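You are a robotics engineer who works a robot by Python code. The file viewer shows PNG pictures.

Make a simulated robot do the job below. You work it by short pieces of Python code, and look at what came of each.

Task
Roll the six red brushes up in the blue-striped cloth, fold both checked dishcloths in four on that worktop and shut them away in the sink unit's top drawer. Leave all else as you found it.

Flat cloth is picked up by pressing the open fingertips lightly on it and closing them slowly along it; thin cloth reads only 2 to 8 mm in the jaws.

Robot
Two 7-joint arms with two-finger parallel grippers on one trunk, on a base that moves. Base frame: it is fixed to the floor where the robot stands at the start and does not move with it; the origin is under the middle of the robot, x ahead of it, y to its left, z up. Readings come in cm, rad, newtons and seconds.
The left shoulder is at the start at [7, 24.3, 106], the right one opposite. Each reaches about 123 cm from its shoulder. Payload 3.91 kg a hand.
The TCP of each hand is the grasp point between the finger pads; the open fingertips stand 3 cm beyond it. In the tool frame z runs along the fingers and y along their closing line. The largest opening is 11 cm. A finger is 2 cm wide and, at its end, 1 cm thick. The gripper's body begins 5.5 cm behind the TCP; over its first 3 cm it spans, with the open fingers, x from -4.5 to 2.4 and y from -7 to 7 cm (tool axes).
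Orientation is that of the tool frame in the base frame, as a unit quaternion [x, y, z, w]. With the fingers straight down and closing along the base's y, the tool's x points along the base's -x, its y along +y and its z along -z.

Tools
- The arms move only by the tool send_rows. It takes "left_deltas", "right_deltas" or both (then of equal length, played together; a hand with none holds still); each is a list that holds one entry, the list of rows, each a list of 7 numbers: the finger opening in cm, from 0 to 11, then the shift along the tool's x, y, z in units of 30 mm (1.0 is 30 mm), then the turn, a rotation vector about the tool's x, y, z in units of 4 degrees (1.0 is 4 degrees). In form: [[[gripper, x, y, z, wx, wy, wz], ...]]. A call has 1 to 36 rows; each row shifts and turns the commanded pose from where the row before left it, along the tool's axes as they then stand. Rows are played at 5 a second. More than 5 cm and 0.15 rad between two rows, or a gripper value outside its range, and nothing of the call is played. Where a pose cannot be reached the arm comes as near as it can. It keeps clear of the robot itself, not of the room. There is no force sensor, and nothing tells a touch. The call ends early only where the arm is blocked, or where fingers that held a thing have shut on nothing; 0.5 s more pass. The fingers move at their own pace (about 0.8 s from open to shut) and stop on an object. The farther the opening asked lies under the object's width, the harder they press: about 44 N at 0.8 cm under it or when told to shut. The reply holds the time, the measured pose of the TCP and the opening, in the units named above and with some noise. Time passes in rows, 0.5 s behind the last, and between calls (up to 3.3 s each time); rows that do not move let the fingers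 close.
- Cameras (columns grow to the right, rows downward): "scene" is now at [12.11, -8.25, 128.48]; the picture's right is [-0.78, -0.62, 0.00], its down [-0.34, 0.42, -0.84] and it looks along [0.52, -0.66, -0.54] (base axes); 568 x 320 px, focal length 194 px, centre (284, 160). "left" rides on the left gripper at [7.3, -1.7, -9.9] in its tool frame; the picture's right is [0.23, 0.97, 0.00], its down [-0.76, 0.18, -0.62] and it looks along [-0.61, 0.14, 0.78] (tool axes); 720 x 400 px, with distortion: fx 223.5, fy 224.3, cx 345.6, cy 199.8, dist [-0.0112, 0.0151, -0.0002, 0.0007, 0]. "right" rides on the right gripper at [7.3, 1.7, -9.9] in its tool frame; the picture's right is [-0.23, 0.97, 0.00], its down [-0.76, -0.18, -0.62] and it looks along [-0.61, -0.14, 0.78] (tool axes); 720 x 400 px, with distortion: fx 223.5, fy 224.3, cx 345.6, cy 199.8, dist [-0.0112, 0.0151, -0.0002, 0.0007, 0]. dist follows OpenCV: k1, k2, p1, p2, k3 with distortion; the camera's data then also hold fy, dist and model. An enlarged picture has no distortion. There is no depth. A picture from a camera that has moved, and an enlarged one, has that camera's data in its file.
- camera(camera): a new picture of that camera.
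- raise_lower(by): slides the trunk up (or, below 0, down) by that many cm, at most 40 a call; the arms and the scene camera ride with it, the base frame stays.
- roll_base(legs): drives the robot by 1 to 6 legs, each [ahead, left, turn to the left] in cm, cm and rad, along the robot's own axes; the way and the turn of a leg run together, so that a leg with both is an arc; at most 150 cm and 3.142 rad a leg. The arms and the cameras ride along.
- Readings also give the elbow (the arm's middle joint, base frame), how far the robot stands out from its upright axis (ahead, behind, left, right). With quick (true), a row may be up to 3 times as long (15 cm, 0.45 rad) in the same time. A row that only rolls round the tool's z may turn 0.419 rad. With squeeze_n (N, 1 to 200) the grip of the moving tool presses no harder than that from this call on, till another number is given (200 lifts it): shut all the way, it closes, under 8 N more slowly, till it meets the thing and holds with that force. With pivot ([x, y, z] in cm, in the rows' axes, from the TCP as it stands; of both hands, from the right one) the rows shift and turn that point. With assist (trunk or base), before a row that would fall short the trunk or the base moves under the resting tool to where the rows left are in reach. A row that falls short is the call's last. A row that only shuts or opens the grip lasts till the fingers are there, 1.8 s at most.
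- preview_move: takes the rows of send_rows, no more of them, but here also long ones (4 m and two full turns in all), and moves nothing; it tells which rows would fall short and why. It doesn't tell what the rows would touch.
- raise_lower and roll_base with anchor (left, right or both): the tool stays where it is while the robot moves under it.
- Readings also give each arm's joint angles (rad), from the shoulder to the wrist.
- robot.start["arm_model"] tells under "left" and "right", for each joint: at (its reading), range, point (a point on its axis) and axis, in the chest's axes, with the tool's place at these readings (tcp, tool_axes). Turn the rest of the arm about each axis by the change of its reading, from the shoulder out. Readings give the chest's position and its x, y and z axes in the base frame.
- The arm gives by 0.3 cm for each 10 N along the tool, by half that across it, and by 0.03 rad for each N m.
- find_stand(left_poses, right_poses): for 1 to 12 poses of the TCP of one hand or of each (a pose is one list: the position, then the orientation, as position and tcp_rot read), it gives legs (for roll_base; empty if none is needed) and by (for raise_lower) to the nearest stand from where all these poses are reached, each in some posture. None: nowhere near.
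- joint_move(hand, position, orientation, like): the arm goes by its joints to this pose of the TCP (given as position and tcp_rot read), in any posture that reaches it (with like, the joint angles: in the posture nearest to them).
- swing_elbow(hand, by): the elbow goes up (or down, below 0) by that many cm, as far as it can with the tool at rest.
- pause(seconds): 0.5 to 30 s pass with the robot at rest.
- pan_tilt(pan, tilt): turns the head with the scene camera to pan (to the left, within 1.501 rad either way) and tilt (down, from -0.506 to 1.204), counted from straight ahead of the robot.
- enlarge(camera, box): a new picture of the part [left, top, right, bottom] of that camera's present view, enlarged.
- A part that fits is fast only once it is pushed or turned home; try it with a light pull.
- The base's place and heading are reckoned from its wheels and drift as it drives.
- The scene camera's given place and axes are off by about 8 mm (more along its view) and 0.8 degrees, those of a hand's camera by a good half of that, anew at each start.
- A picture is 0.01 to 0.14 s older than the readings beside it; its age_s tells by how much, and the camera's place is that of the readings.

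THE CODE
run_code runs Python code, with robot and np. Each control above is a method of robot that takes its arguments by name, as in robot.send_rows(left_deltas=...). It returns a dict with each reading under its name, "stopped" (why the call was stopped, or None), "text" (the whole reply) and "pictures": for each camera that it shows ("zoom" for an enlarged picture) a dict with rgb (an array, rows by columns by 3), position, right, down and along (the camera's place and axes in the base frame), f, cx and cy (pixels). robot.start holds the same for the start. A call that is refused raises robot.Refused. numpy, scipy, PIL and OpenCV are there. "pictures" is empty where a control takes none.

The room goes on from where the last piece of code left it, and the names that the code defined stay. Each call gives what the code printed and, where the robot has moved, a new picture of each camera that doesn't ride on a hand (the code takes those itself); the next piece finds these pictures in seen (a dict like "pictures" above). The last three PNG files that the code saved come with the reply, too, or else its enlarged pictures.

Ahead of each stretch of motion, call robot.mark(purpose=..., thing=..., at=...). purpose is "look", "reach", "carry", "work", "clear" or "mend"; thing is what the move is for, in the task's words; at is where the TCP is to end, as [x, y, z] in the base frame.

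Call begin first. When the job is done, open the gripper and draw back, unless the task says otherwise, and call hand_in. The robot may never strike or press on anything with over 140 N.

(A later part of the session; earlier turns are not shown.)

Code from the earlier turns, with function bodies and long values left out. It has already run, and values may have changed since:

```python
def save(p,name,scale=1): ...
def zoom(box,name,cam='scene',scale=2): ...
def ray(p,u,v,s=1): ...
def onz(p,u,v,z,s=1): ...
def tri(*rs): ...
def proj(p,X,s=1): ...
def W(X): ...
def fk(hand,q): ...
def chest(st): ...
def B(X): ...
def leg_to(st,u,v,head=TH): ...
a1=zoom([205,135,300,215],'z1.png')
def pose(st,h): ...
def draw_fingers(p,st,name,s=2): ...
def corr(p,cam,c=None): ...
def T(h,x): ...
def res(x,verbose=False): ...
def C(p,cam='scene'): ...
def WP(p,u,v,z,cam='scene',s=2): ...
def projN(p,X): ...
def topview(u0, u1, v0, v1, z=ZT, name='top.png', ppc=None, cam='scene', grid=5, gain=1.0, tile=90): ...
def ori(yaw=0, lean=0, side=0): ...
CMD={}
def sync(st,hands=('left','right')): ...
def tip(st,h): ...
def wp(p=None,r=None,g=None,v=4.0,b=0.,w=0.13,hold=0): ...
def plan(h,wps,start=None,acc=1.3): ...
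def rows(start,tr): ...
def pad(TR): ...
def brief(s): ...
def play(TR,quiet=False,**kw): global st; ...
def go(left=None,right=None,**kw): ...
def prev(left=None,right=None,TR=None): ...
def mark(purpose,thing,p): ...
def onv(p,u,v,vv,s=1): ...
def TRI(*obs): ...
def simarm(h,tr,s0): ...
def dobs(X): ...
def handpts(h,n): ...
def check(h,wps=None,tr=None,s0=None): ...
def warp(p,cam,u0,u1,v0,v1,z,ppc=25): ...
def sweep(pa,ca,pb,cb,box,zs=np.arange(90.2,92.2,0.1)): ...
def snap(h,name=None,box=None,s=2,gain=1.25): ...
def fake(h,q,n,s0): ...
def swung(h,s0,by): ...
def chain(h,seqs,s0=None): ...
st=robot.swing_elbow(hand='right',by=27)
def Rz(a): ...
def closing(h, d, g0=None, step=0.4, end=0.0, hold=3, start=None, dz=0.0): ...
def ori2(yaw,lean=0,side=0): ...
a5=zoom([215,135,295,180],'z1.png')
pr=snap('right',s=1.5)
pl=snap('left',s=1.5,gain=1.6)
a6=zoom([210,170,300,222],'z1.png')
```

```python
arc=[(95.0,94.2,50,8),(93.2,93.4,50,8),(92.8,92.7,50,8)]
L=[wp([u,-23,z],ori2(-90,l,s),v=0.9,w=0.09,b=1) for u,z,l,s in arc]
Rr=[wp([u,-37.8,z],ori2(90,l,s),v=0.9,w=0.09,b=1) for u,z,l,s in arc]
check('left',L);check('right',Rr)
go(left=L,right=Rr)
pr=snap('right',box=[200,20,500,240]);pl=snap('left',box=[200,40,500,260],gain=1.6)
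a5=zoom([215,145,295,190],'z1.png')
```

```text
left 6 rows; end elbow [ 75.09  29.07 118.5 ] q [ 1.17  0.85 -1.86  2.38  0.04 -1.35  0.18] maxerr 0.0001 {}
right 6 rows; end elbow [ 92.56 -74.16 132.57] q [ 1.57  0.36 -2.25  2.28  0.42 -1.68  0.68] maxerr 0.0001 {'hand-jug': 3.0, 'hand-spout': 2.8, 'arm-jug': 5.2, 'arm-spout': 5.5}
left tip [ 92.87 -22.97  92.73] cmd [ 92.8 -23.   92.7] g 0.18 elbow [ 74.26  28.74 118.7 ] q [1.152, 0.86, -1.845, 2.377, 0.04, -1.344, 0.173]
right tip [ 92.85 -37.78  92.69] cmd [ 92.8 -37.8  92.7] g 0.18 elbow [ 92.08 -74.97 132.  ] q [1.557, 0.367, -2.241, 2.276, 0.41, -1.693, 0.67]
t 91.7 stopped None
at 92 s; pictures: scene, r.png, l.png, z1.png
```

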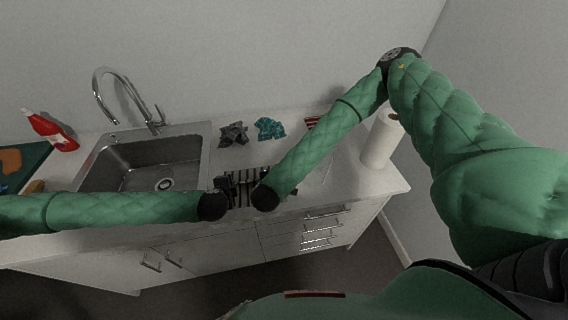

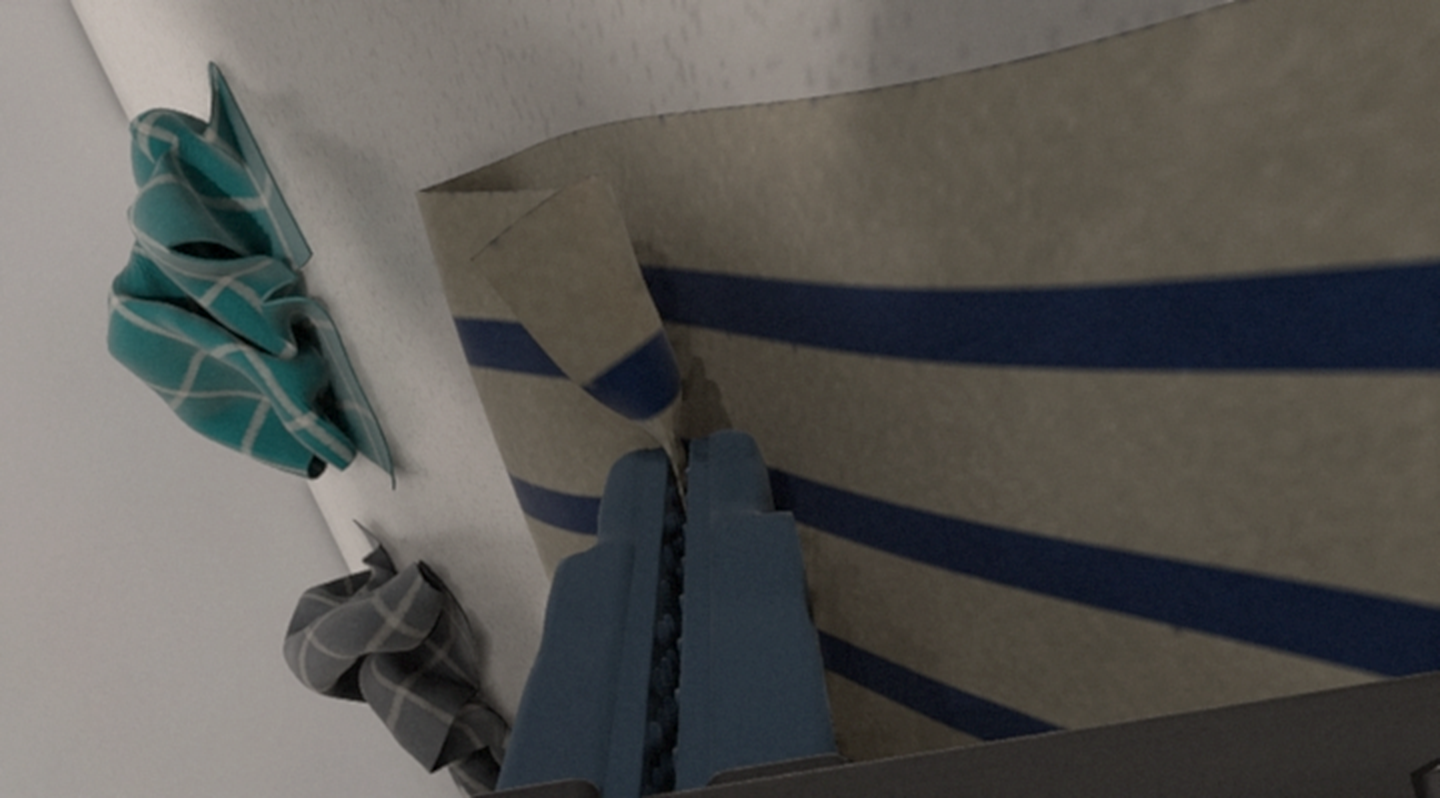

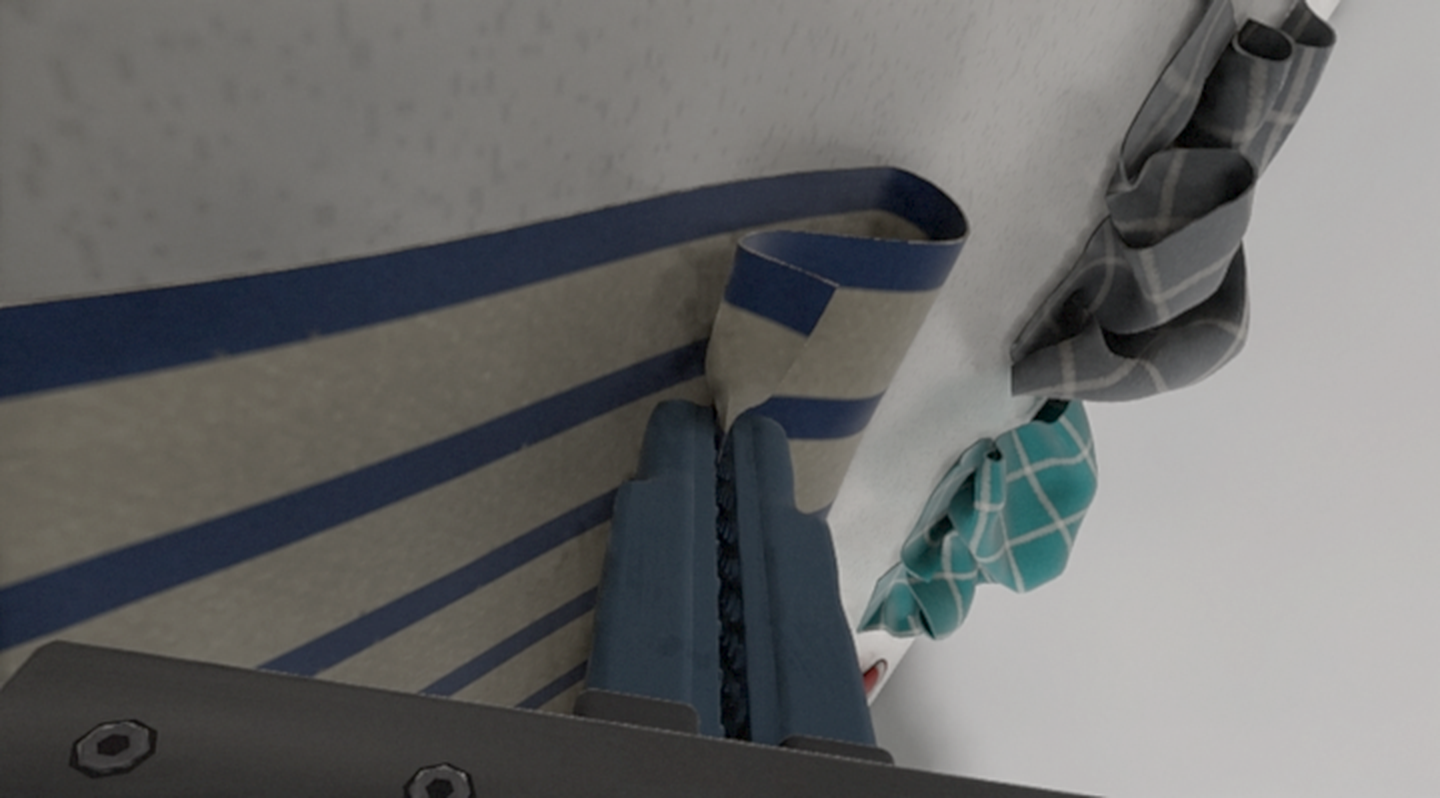

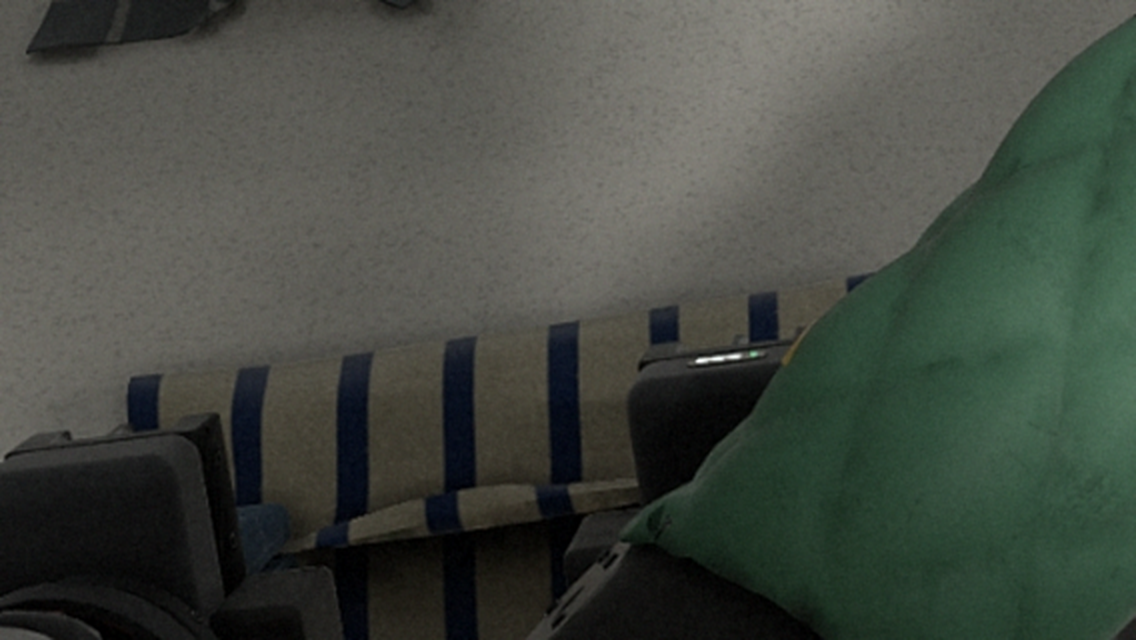

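```python
VL,VR=-25.2,-36.4; SL,SR=9,4
def back(h,d,start=None):
    c=start or CMD[h]; return c['p']-c['r'].apply([0,0,d])
L=[wp(CMD['left']['p']+[0.15,0,0.2],g=1.4,hold=2),wp(back('left',2.5)+[0,0,.2],v=1.2,b=1.5),wp([92,-24,97.5],ori2(-90,28,SL),g=3,b=2),wp([95.3,VL,96.5],ori2(-90,0,SL),g=7.5)]
Rr=[wp(CMD['right']['p']+[0.15,0,0.2],g=1.4,hold=2),wp(back('right',2.5)+[0,0,.2],v=1.2,b=1.5),wp([92,-37,97.5],ori2(90,28,SR+2),g=3,b=2),wp([95.3,VR,96.5],ori2(90,0,SR),g=7.5)]
check('left',L);check('right',Rr); r=prev(left=L,right=Rr)
```

```text
left 14 rows; end elbow [ 80.63  25.99 125.98] q [ 1.37  0.78 -1.67  2.11  1.35 -1.29 -0.23] maxerr 0.0001 {}
right 14 rows; end elbow [ 89.81 -81.17 136.72] q [ 1.63  0.51 -1.97  2.04  1.45 -1.29 -0.03] maxerr 0.0001 {'hand-jug': 4.1, 'hand-spout': 3.8, 'arm-jug': 5.1, 'arm-spout': 5.5}
14 rows; every row is in reach
at 92 s; pictures: scene
```

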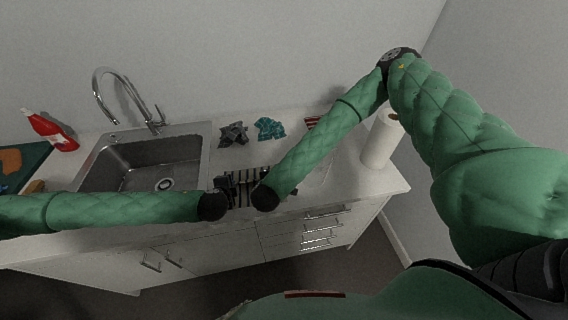

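```python
mark('reach','brushes in the blue-striped cloth',[95.3,-31,91.5])
go(left=L,right=Rr)
pr=snap('right',box=[170,0,530,220]);pl=snap('left',box=[170,0,530,220],gain=1.6)
a5=zoom([215,145,295,190],'z1.png')
```

```text
left tip [ 95.35 -25.18  96.54] cmd [ 95.3 -25.2  96.5] g 7.48 elbow [ 79.96  25.7  126.5 ] q [1.368, 0.784, -1.676, 2.117, 1.347, -1.276, -0.229]
right tip [ 95.33 -36.37  96.48] cmd [ 95.3 -36.4  96.5] g 7.52 elbow [ 89.46 -81.69 136.8 ] q [1.635, 0.508, -1.97, 2.042, 1.44, -1.281, -0.019]
t 95.0 stopped None
at 95 s; pictures: scene, r.png, l.png, z1.png
```

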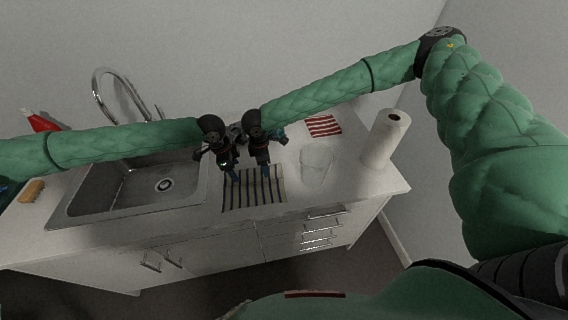

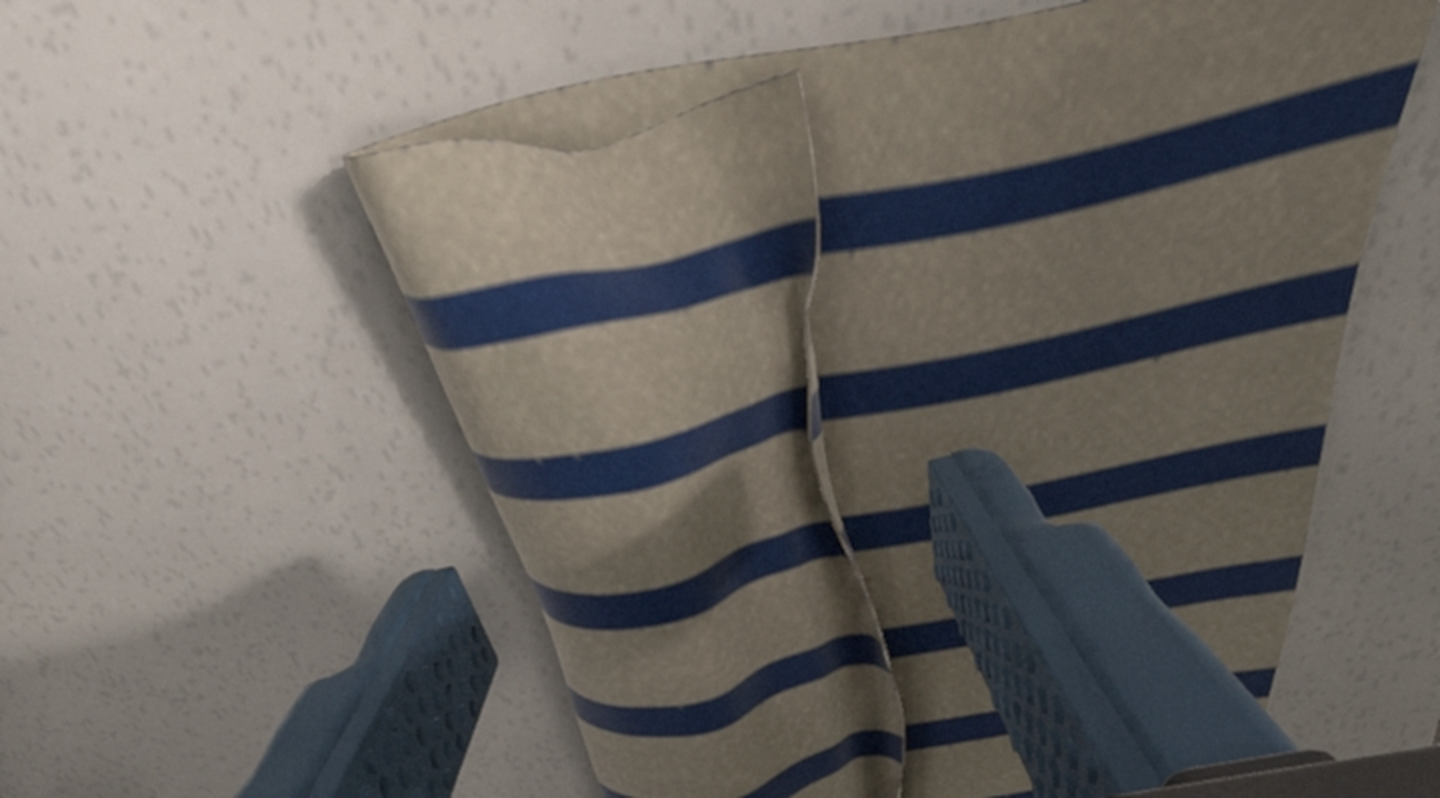

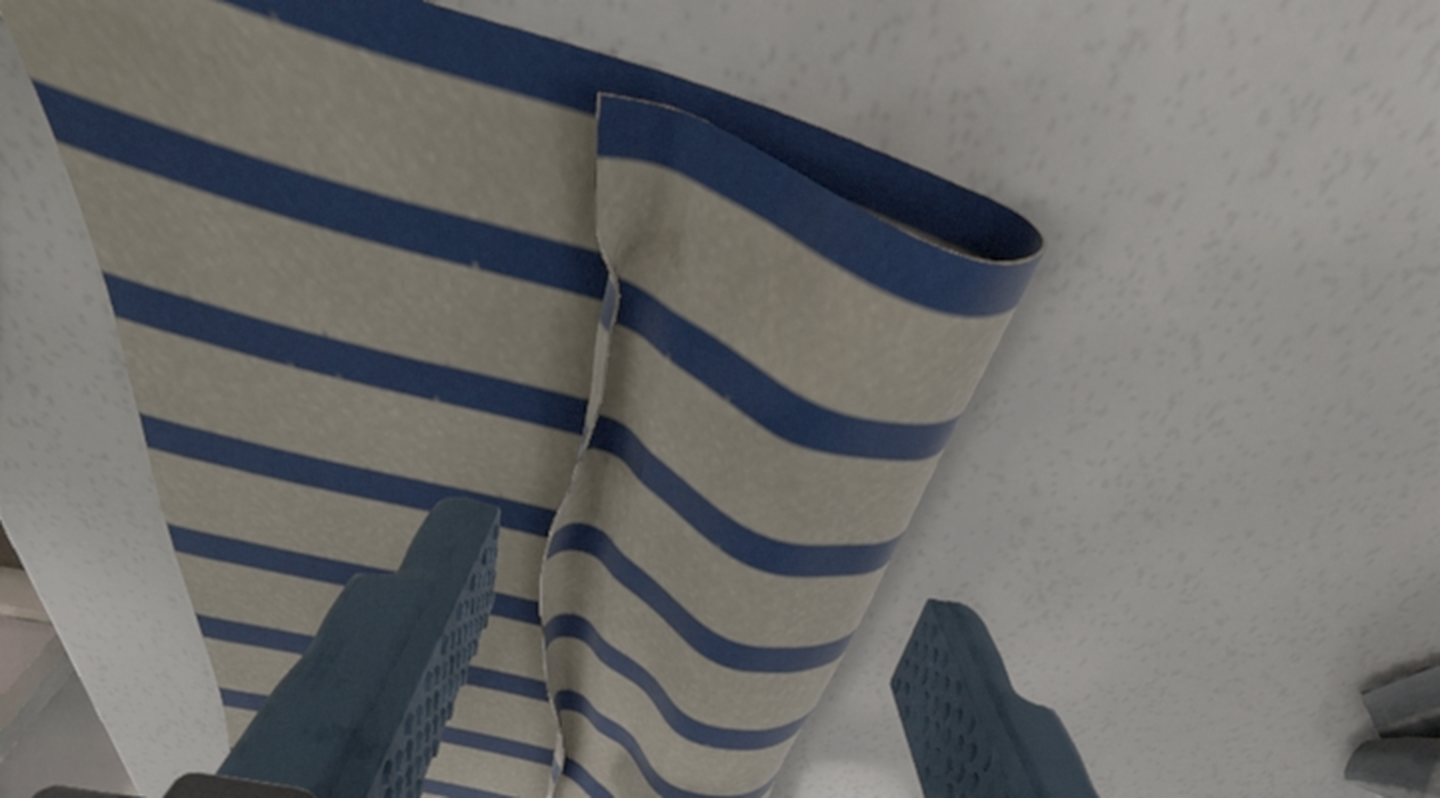

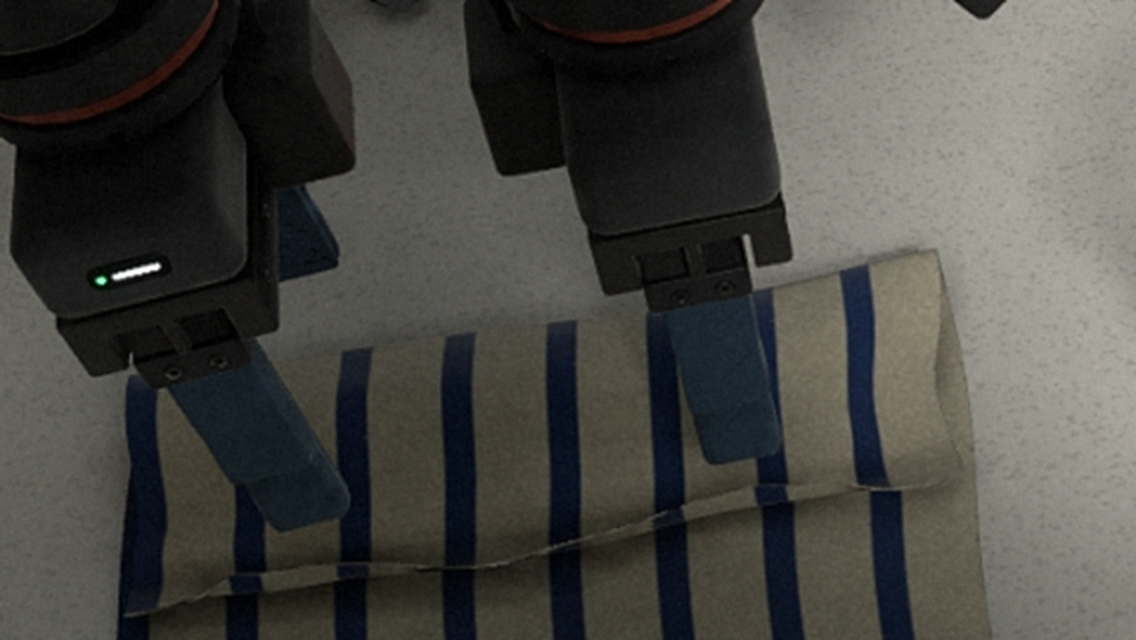

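```python
print('lip L corner',TRI(('left',pl,599,94),('scene',a5,126,616)))
print('lip R corner',TRI(('right',pr,798,70),('scene',a5,957,480)))
print('lip s3',TRI(('left',pl,596,417),('scene',a5,337,563)),'s4',TRI(('left',pl,557,528),('scene',a5,446,568)),'s5',TRI(('left',pl,546,617),('scene',a5,551,549)),'s6',TRI(('right',pr,852,552),('scene',a5,657,513)),'s7',TRI(('right',pr,816,388),('scene',a5,787,486)))
for z in (92.5,93,93.5,94): print(z,'back',WP(a5,357,349,z),WP(a5,563,322,z),WP(pr,540,590,z,'right'),WP(pl,890,555,z,'left'))
```

```text
lip L corner (array([ 91.87, -19.36,  91.78]), [0.08, 0.08])
lip R corner (array([ 92.26, -42.5 ,  91.55]), [0.05, 0.05])
lip s3 (array([ 92.57, -24.99,  91.65]), [0.03, 0.03]) s4 (array([ 91.97, -27.99,  91.56]), [0.03, 0.03]) s5 (array([ 91.98, -30.88,  91.59]), [0.02, 0.02]) s6 (array([ 92.49, -33.97,  91.81]), [0.04, 0.04]) s7 (array([ 92.73, -37.63,  91.87]), [0.02, 0.02])
92.5 back [ 99.44 -25.94  92.5 ] [ 99.33 -31.94  92.5 ] [ 99.32 -34.94  92.5 ] [ 99.57 -26.16  92.5 ]
93 back [ 99.03 -26.01  93.  ] [ 98.92 -31.97  93.  ] [ 99.15 -35.15  93.  ] [ 99.38 -25.84  93.  ]
93.5 back [ 98.61 -26.09  93.5 ] [ 98.51 -32.    93.5 ] [ 98.98 -35.35  93.5 ] [ 99.18 -25.51  93.5 ]
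94 back [ 98.19 -26.16  94.  ] [ 98.09 -32.02  94.  ] [ 98.81 -35.56  94.  ] [ 98.99 -25.19  94.  ]
at 95 s; pictures: none, as the robot has not moved
```

```python
sync(st)
go(left=[wp([95.8,VL,91.52],g=8.8,v=1.5)],right=[wp([95.8,VR,91.45],g=8.8,v=1.5)])
TR={}
for h in ('left','right'):
    c=CMD[h]; gs=[8,7.2,6.4,5.6,4.8,4.0,3.2,2.4,0,0,0]
    TR[h]=[dict(p=c['p']+[float(np.clip((8.8-g)/2-0.6,0,1.55)),0,0],r=c['r'],g=g) for g in gs]
mark('work','brushes in the blue-striped cloth',[97.3,-31,91.5])
play(TR,squeeze_n=25)
pr=snap('right',box=[170,0,530,220]);pl=snap('left',box=[170,0,530,220],gain=1.6)
a5=zoom([215,145,295,190],'z1.png')
```

```text
left tip [ 95.78 -25.11  91.46] cmd [ 95.8  -25.2   91.52] g 8.78 elbow [ 80.01  25.07 123.6 ] q [1.319, 0.77, -1.698, 2.075, 1.292, -1.244, -0.241]
right tip [ 95.84 -36.47  91.48] cmd [ 95.8  -36.4   91.45] g 8.82 elbow [ 89.77 -81.13 133.4 ] q [1.581, 0.496, -1.995, 2.0, 1.386, -1.253, -0.026]
t 96.3 stopped None
left tip [ 97.32 -25.12  91.55] cmd [ 97.35 -25.2   91.52] g 4.33 elbow [ 80.42  24.6  123.6 ] q [1.323, 0.757, -1.689, 2.039, 1.314, -1.25, -0.269]
right tip [ 97.33 -36.42  91.52] cmd [ 97.35 -36.4   91.45] g 2.93 elbow [ 89.93 -80.74 133.6 ] q [1.588, 0.489, -1.997, 1.969, 1.4, -1.25, -0.054]
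t 100.5 stopped None
at 102 s; pictures: scene, r.png, l.png, z1.png
```

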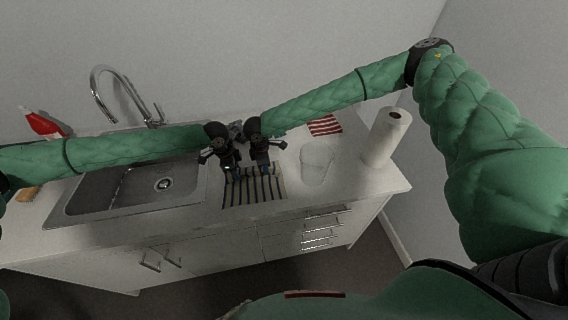

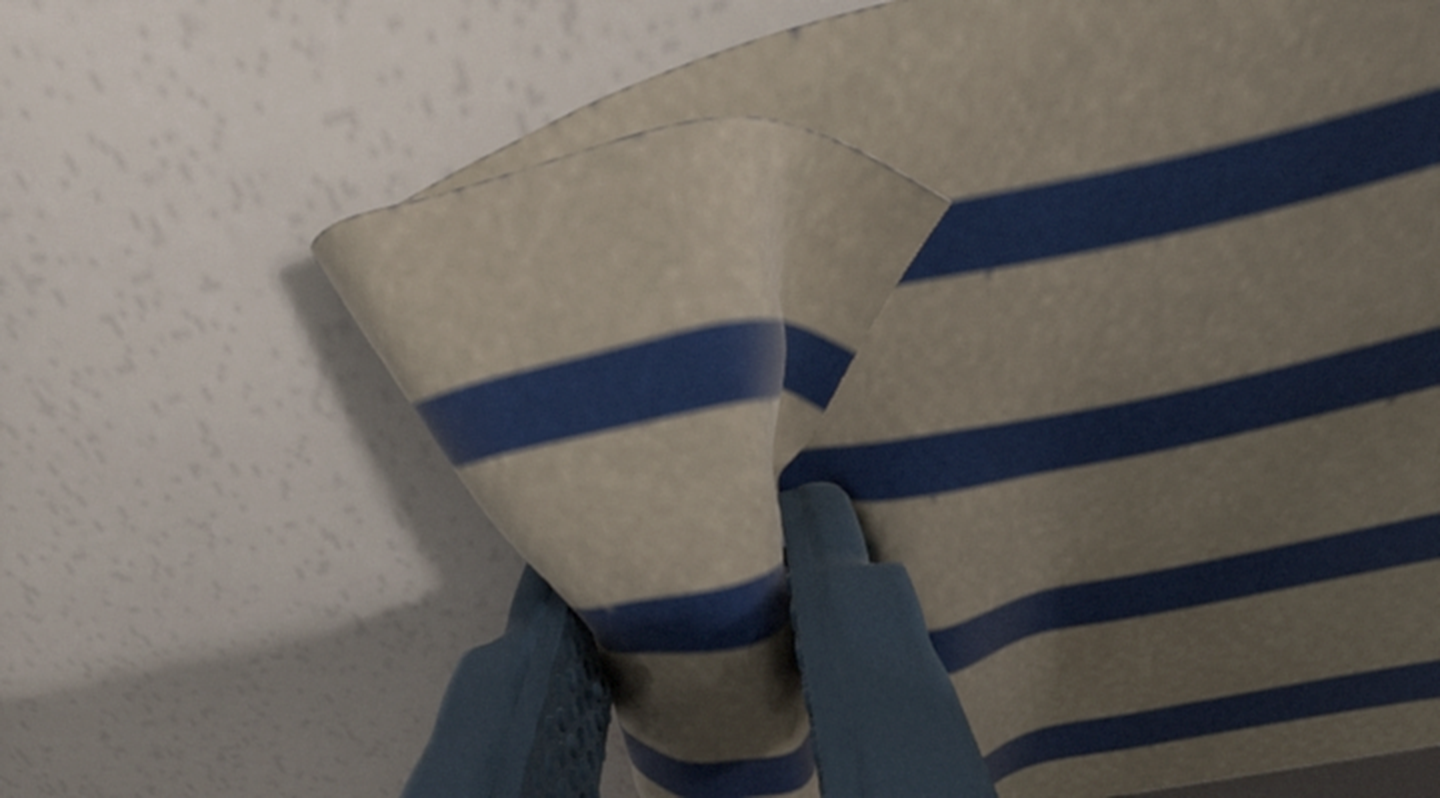

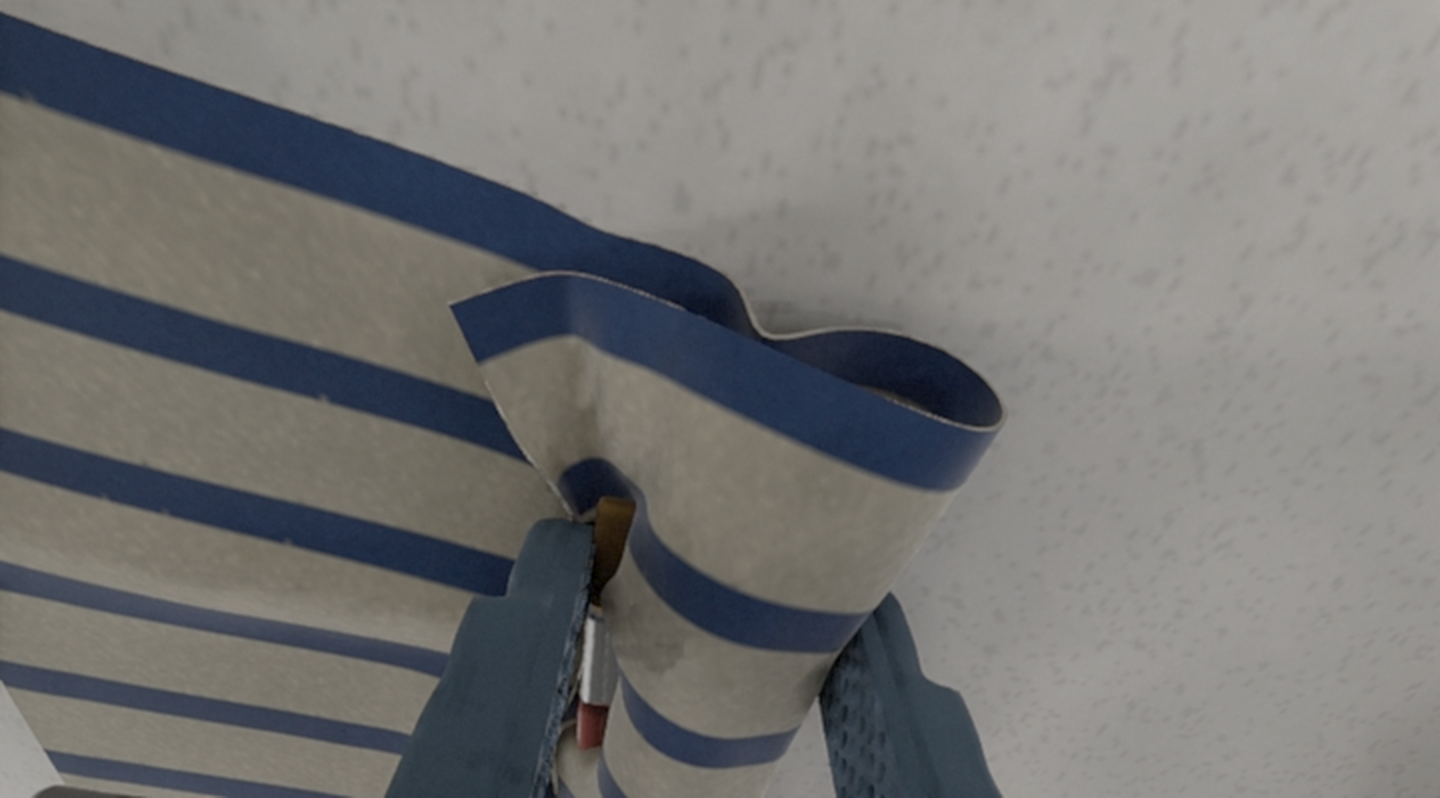

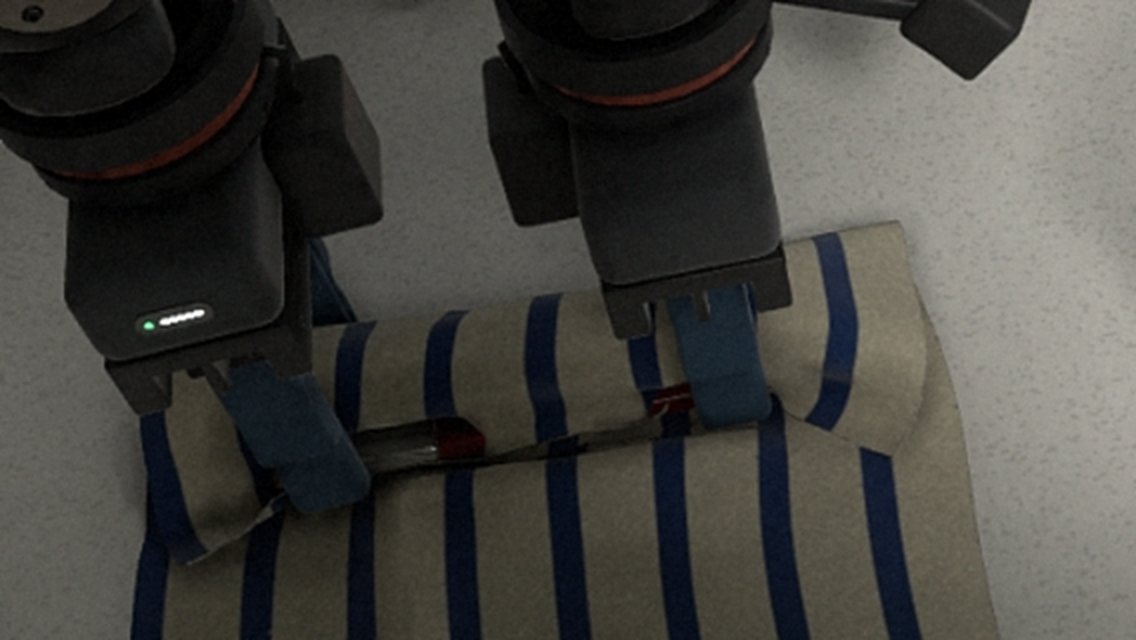

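```python
pl2=snap('left',box=[270,110,390,230],gain=1.9)
pr2=snap('right',box=[310,100,430,220],gain=1.6)
a7=snap('scene','z1.png',box=[226,164,280,186],gain=1.9)
```

```text
at 106 s; pictures: l.png, r.png, z1.png
```

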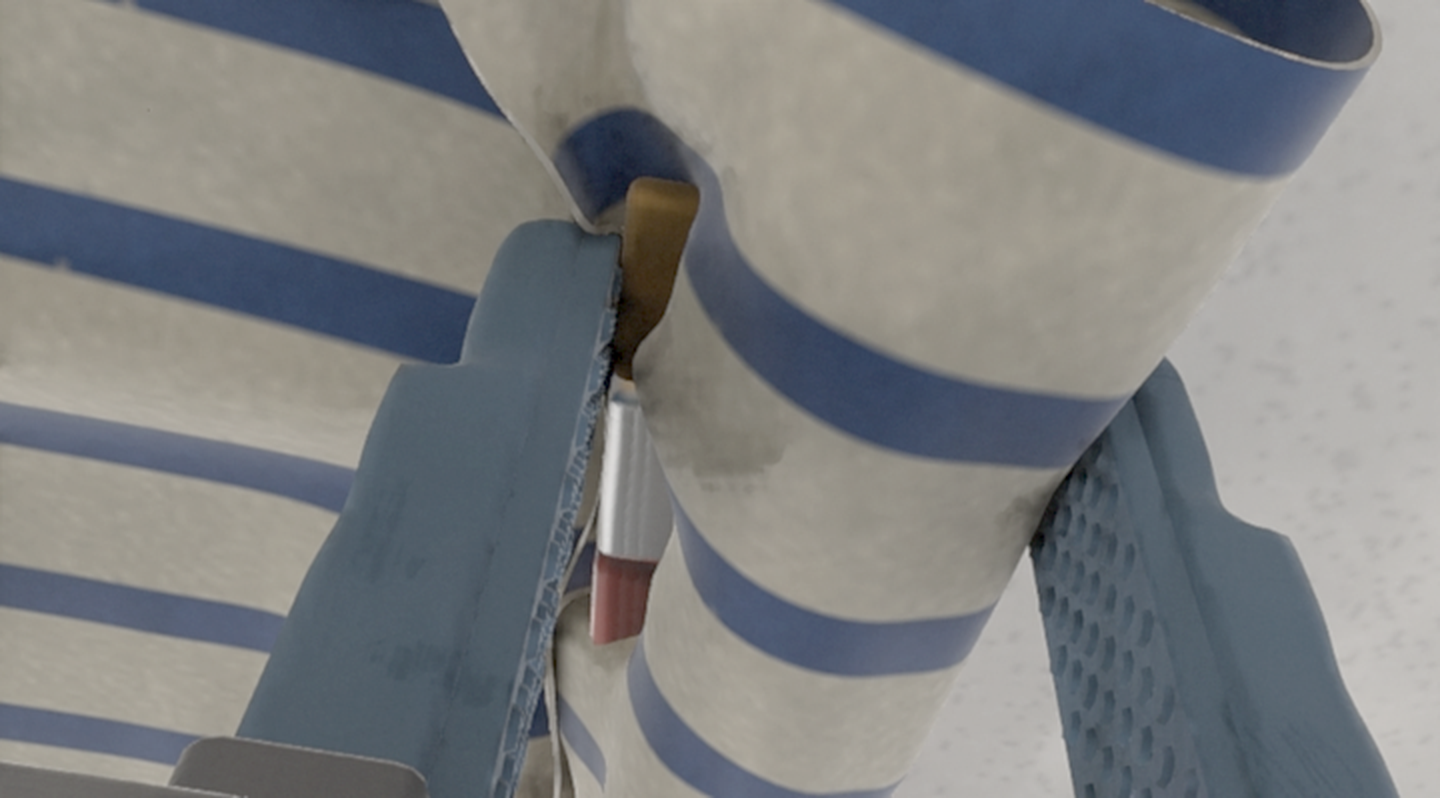

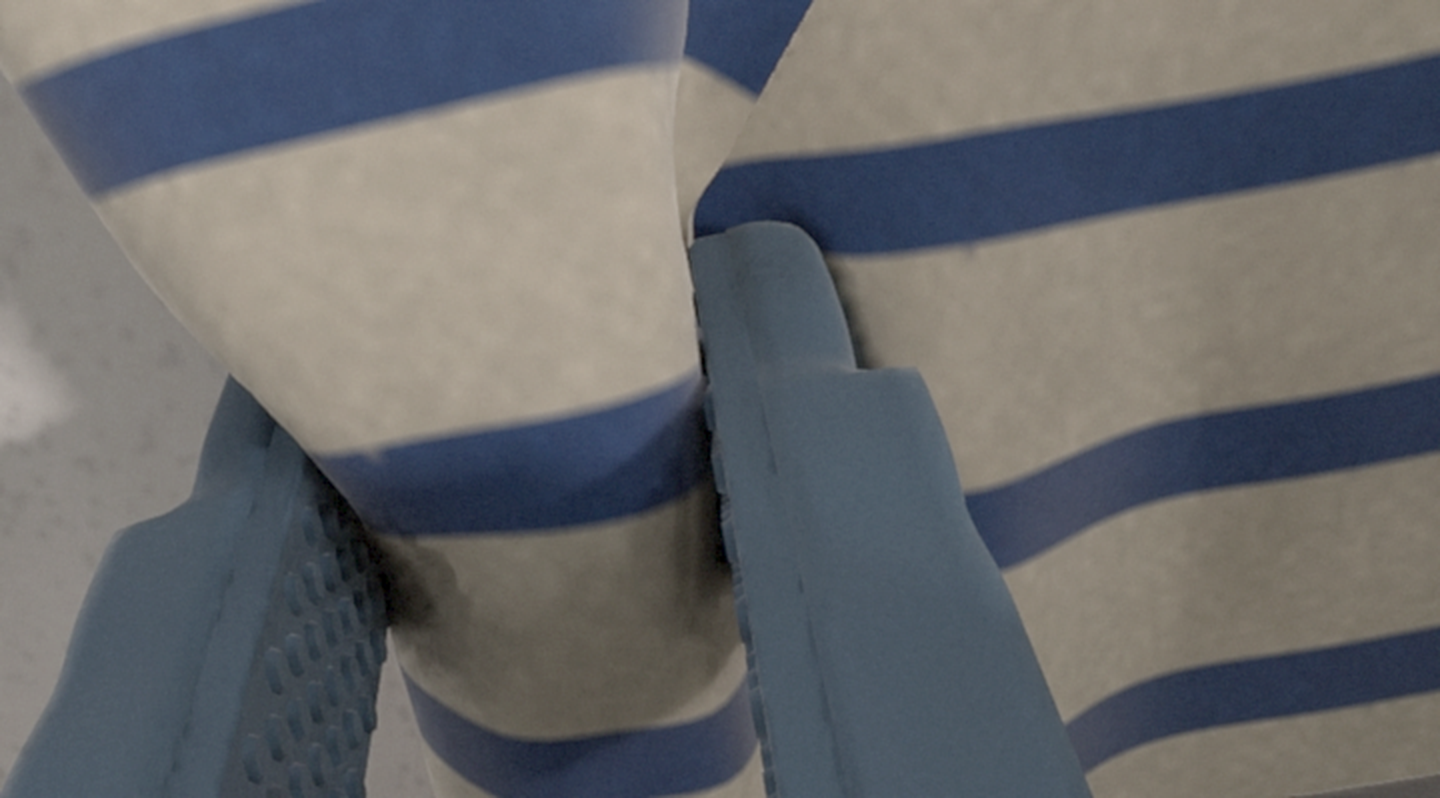

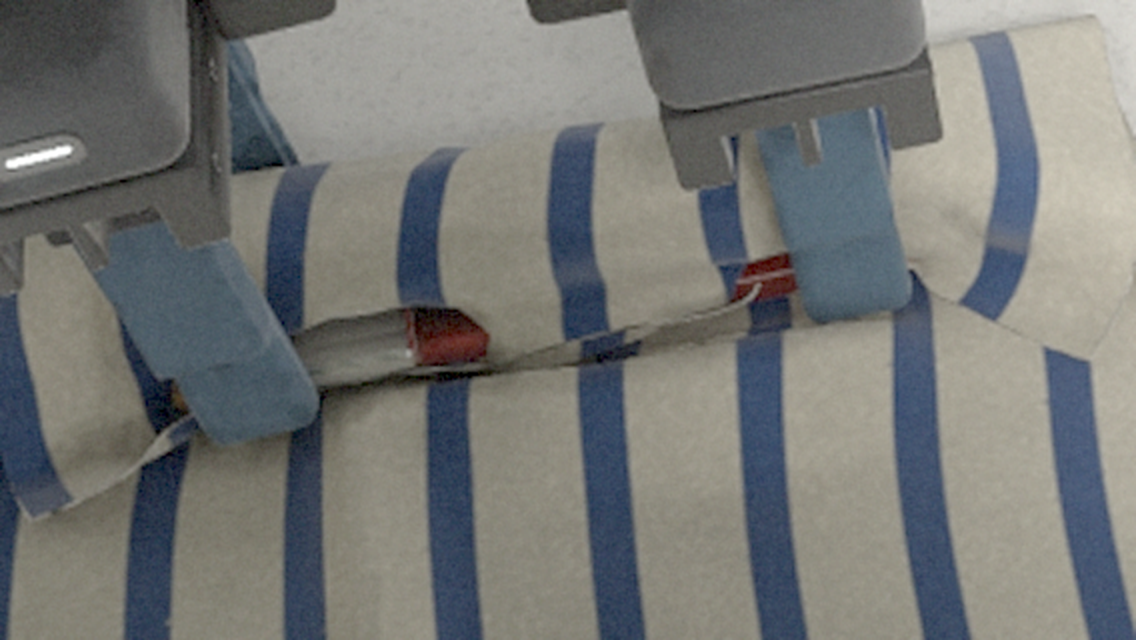

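```python
mark('mend','brushes in the blue-striped cloth',[97.3,-31,96])
L=[wp(g=5.2,hold=2),wp(g=6.2,hold=1),wp([97.3,VL,96.5],v=1.5)]
Rr=[wp(g=3.8,hold=2),wp(g=5.2,hold=1),wp([97.3,VR,96.5],v=1.5)]
go(left=L,right=Rr)
pr=snap('right',box=[220,20,480,220]);pl=snap('left',box=[220,20,480,220],gain=1.7)
a7=snap('scene','z1.png',box=[218,160,288,190],gain=1.8)
```

```text
left tip [ 97.29 -25.1   96.47] cmd [ 97.3 -25.2  96.5] g 6.23 elbow [ 80.47  25.26 126.1 ] q [1.379, 0.773, -1.662, 2.079, 1.375, -1.29, -0.257]
right tip [ 97.31 -36.46  96.55] cmd [ 97.3 -36.4  96.5] g 5.21 elbow [ 89.52 -81.56 136.2 ] q [1.639, 0.508, -1.953, 2.004, 1.464, -1.299, -0.065]
t 108.7 stopped None
at 109 s; pictures: scene, r.png, l.png, z1.png
```

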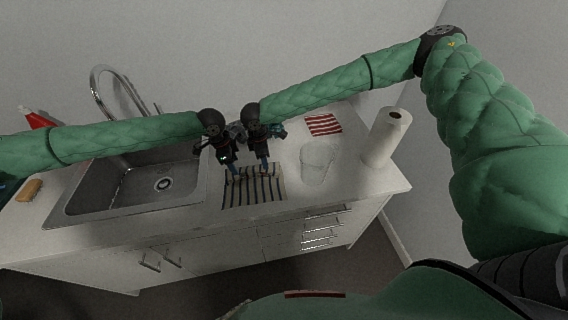

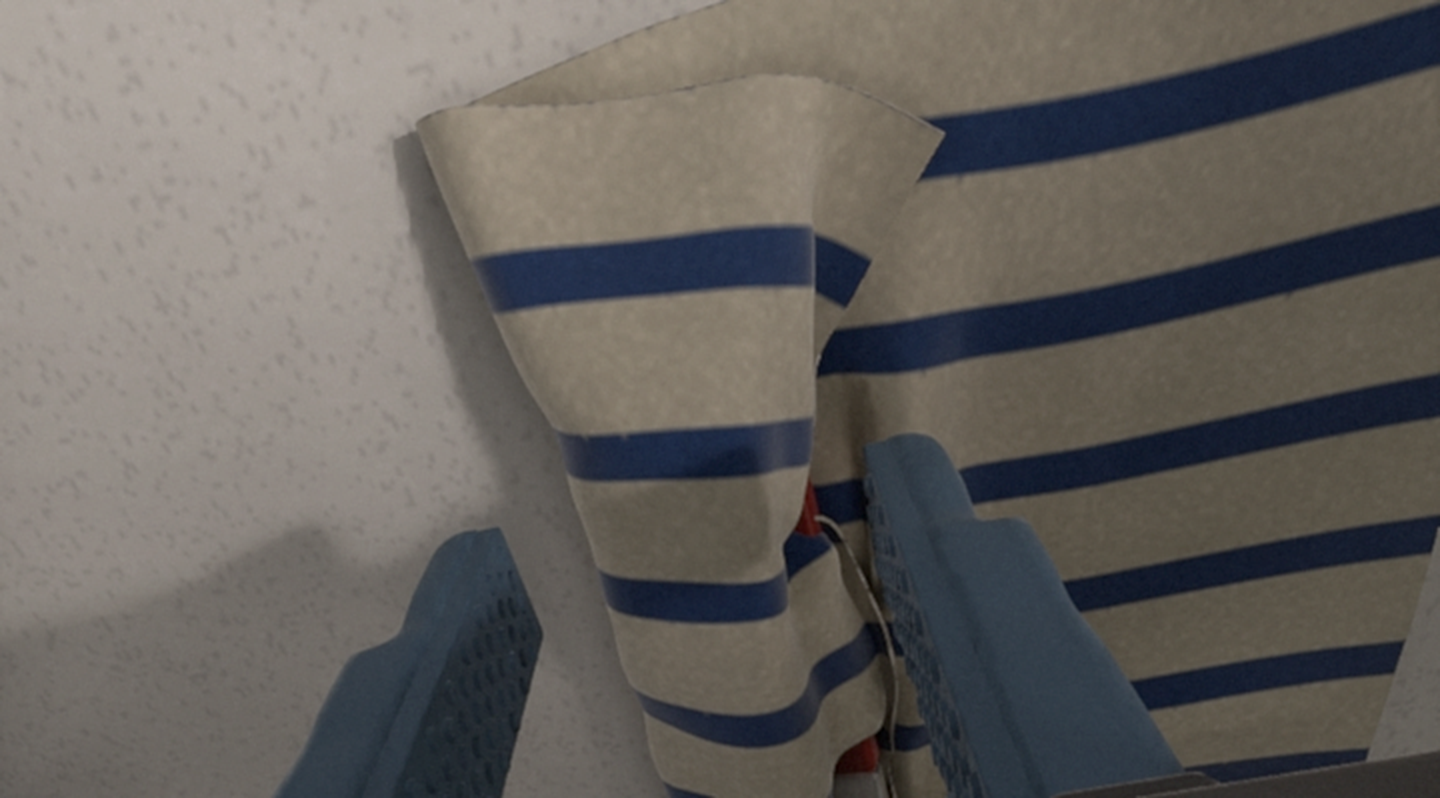

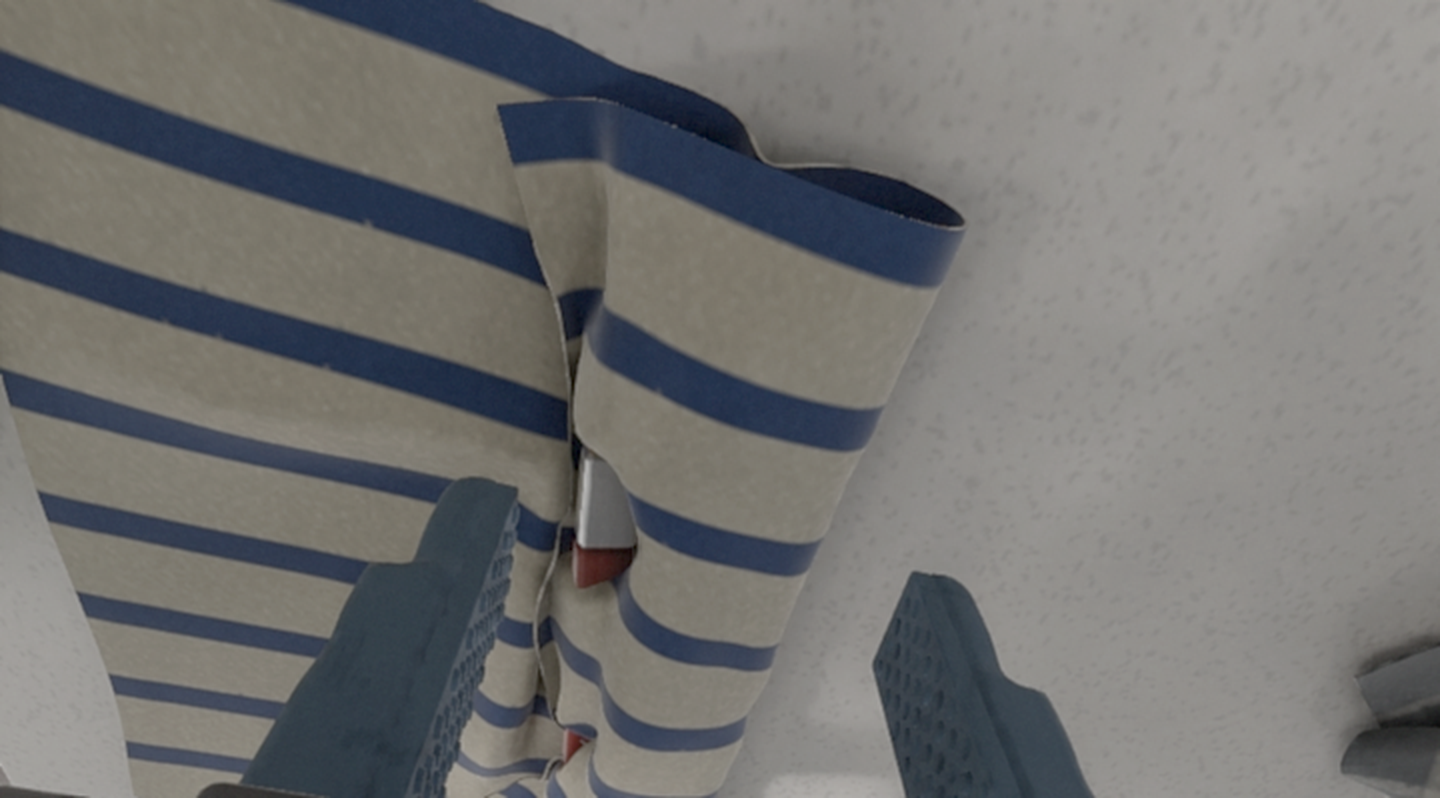

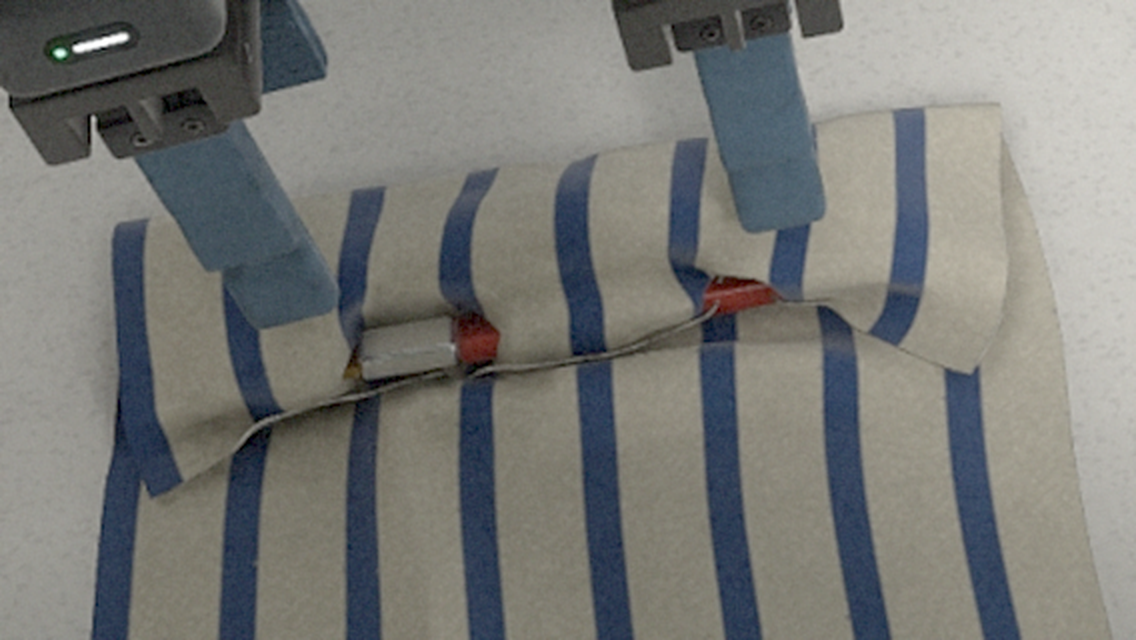

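```python
HV={'left':(VL,-90,SL),'right':(VR,90,SR)}
def about(h,cu,cz,lean,d,off=0.):
    # tip pose for a bundle centre (cu,cz): tips d past the centre, shifted off along the closing line (toward the far/upper finger)
    v,yaw,side=HV[h]; r=ori2(yaw,lean,side); a=np.radians(lean)
    return np.array([cu+d*np.sin(a)+off*np.cos(a),v,cz-d*np.cos(a)+off*np.sin(a)]),r
sync(st)
mark('work','brushes in the blue-striped cloth',[97.3,-31,91.6])
go(left=[wp([97.35,VL,91.6],v=1.5),wp(g=0)],right=[wp([97.35,VR,91.55],v=1.5),wp(g=0)],squeeze_n=8)
def stroke1(h):
    out=[]
    for a in (8,18,30,42,54,65):
        cz=91.55+3.05*np.sin(np.radians(a))+0.85*np.cos(np.radians(a)); p,r=about(h,97.3,cz,a,0.85); out.append(wp(p,r,v=1.0,w=0.085,b=0.5))
    return out
check('left',stroke1('left'));check('right',stroke1('right')); r=prev(left=stroke1('left'),right=stroke1('right'))
pr=snap('right',box=[220,20,480,220]);pl=snap('left',box=[220,20,480,220],gain=1.7)
```

```text
left tip [ 97.32 -25.18  91.62] cmd [ 97.35 -25.2   91.6 ] g 4.36 elbow [ 80.29  24.65 124.  ] q [1.309, 0.757, -1.691, 2.035, 1.295, -1.236, -0.267]
right tip [ 97.34 -36.34  91.61] cmd [ 97.35 -36.4   91.55] g 3.28 elbow [ 89.93 -80.74 133.3 ] q [1.562, 0.49, -1.983, 1.96, 1.384, -1.258, -0.058]
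t 112.2 stopped None
left 15 rows; end elbow [ 75.95  27.01 116.11] q [ 1.11  0.8  -1.83  2.29 -0.24 -1.35  0.19] maxerr 0.0001 {}
right 15 rows; end elbow [ 92.31 -74.74 130.3 ] q [ 1.52  0.37 -2.25  2.21  0.12 -1.74  0.65] maxerr 0.0001 {'hand-jug': 1.4, 'hand-spout': 1.4, 'arm-jug': 2.2, 'arm-roll': 7.2, 'arm-spout': 2.5}
15 rows; every row is in reach
at 113 s; pictures: scene, r.png, l.png
```

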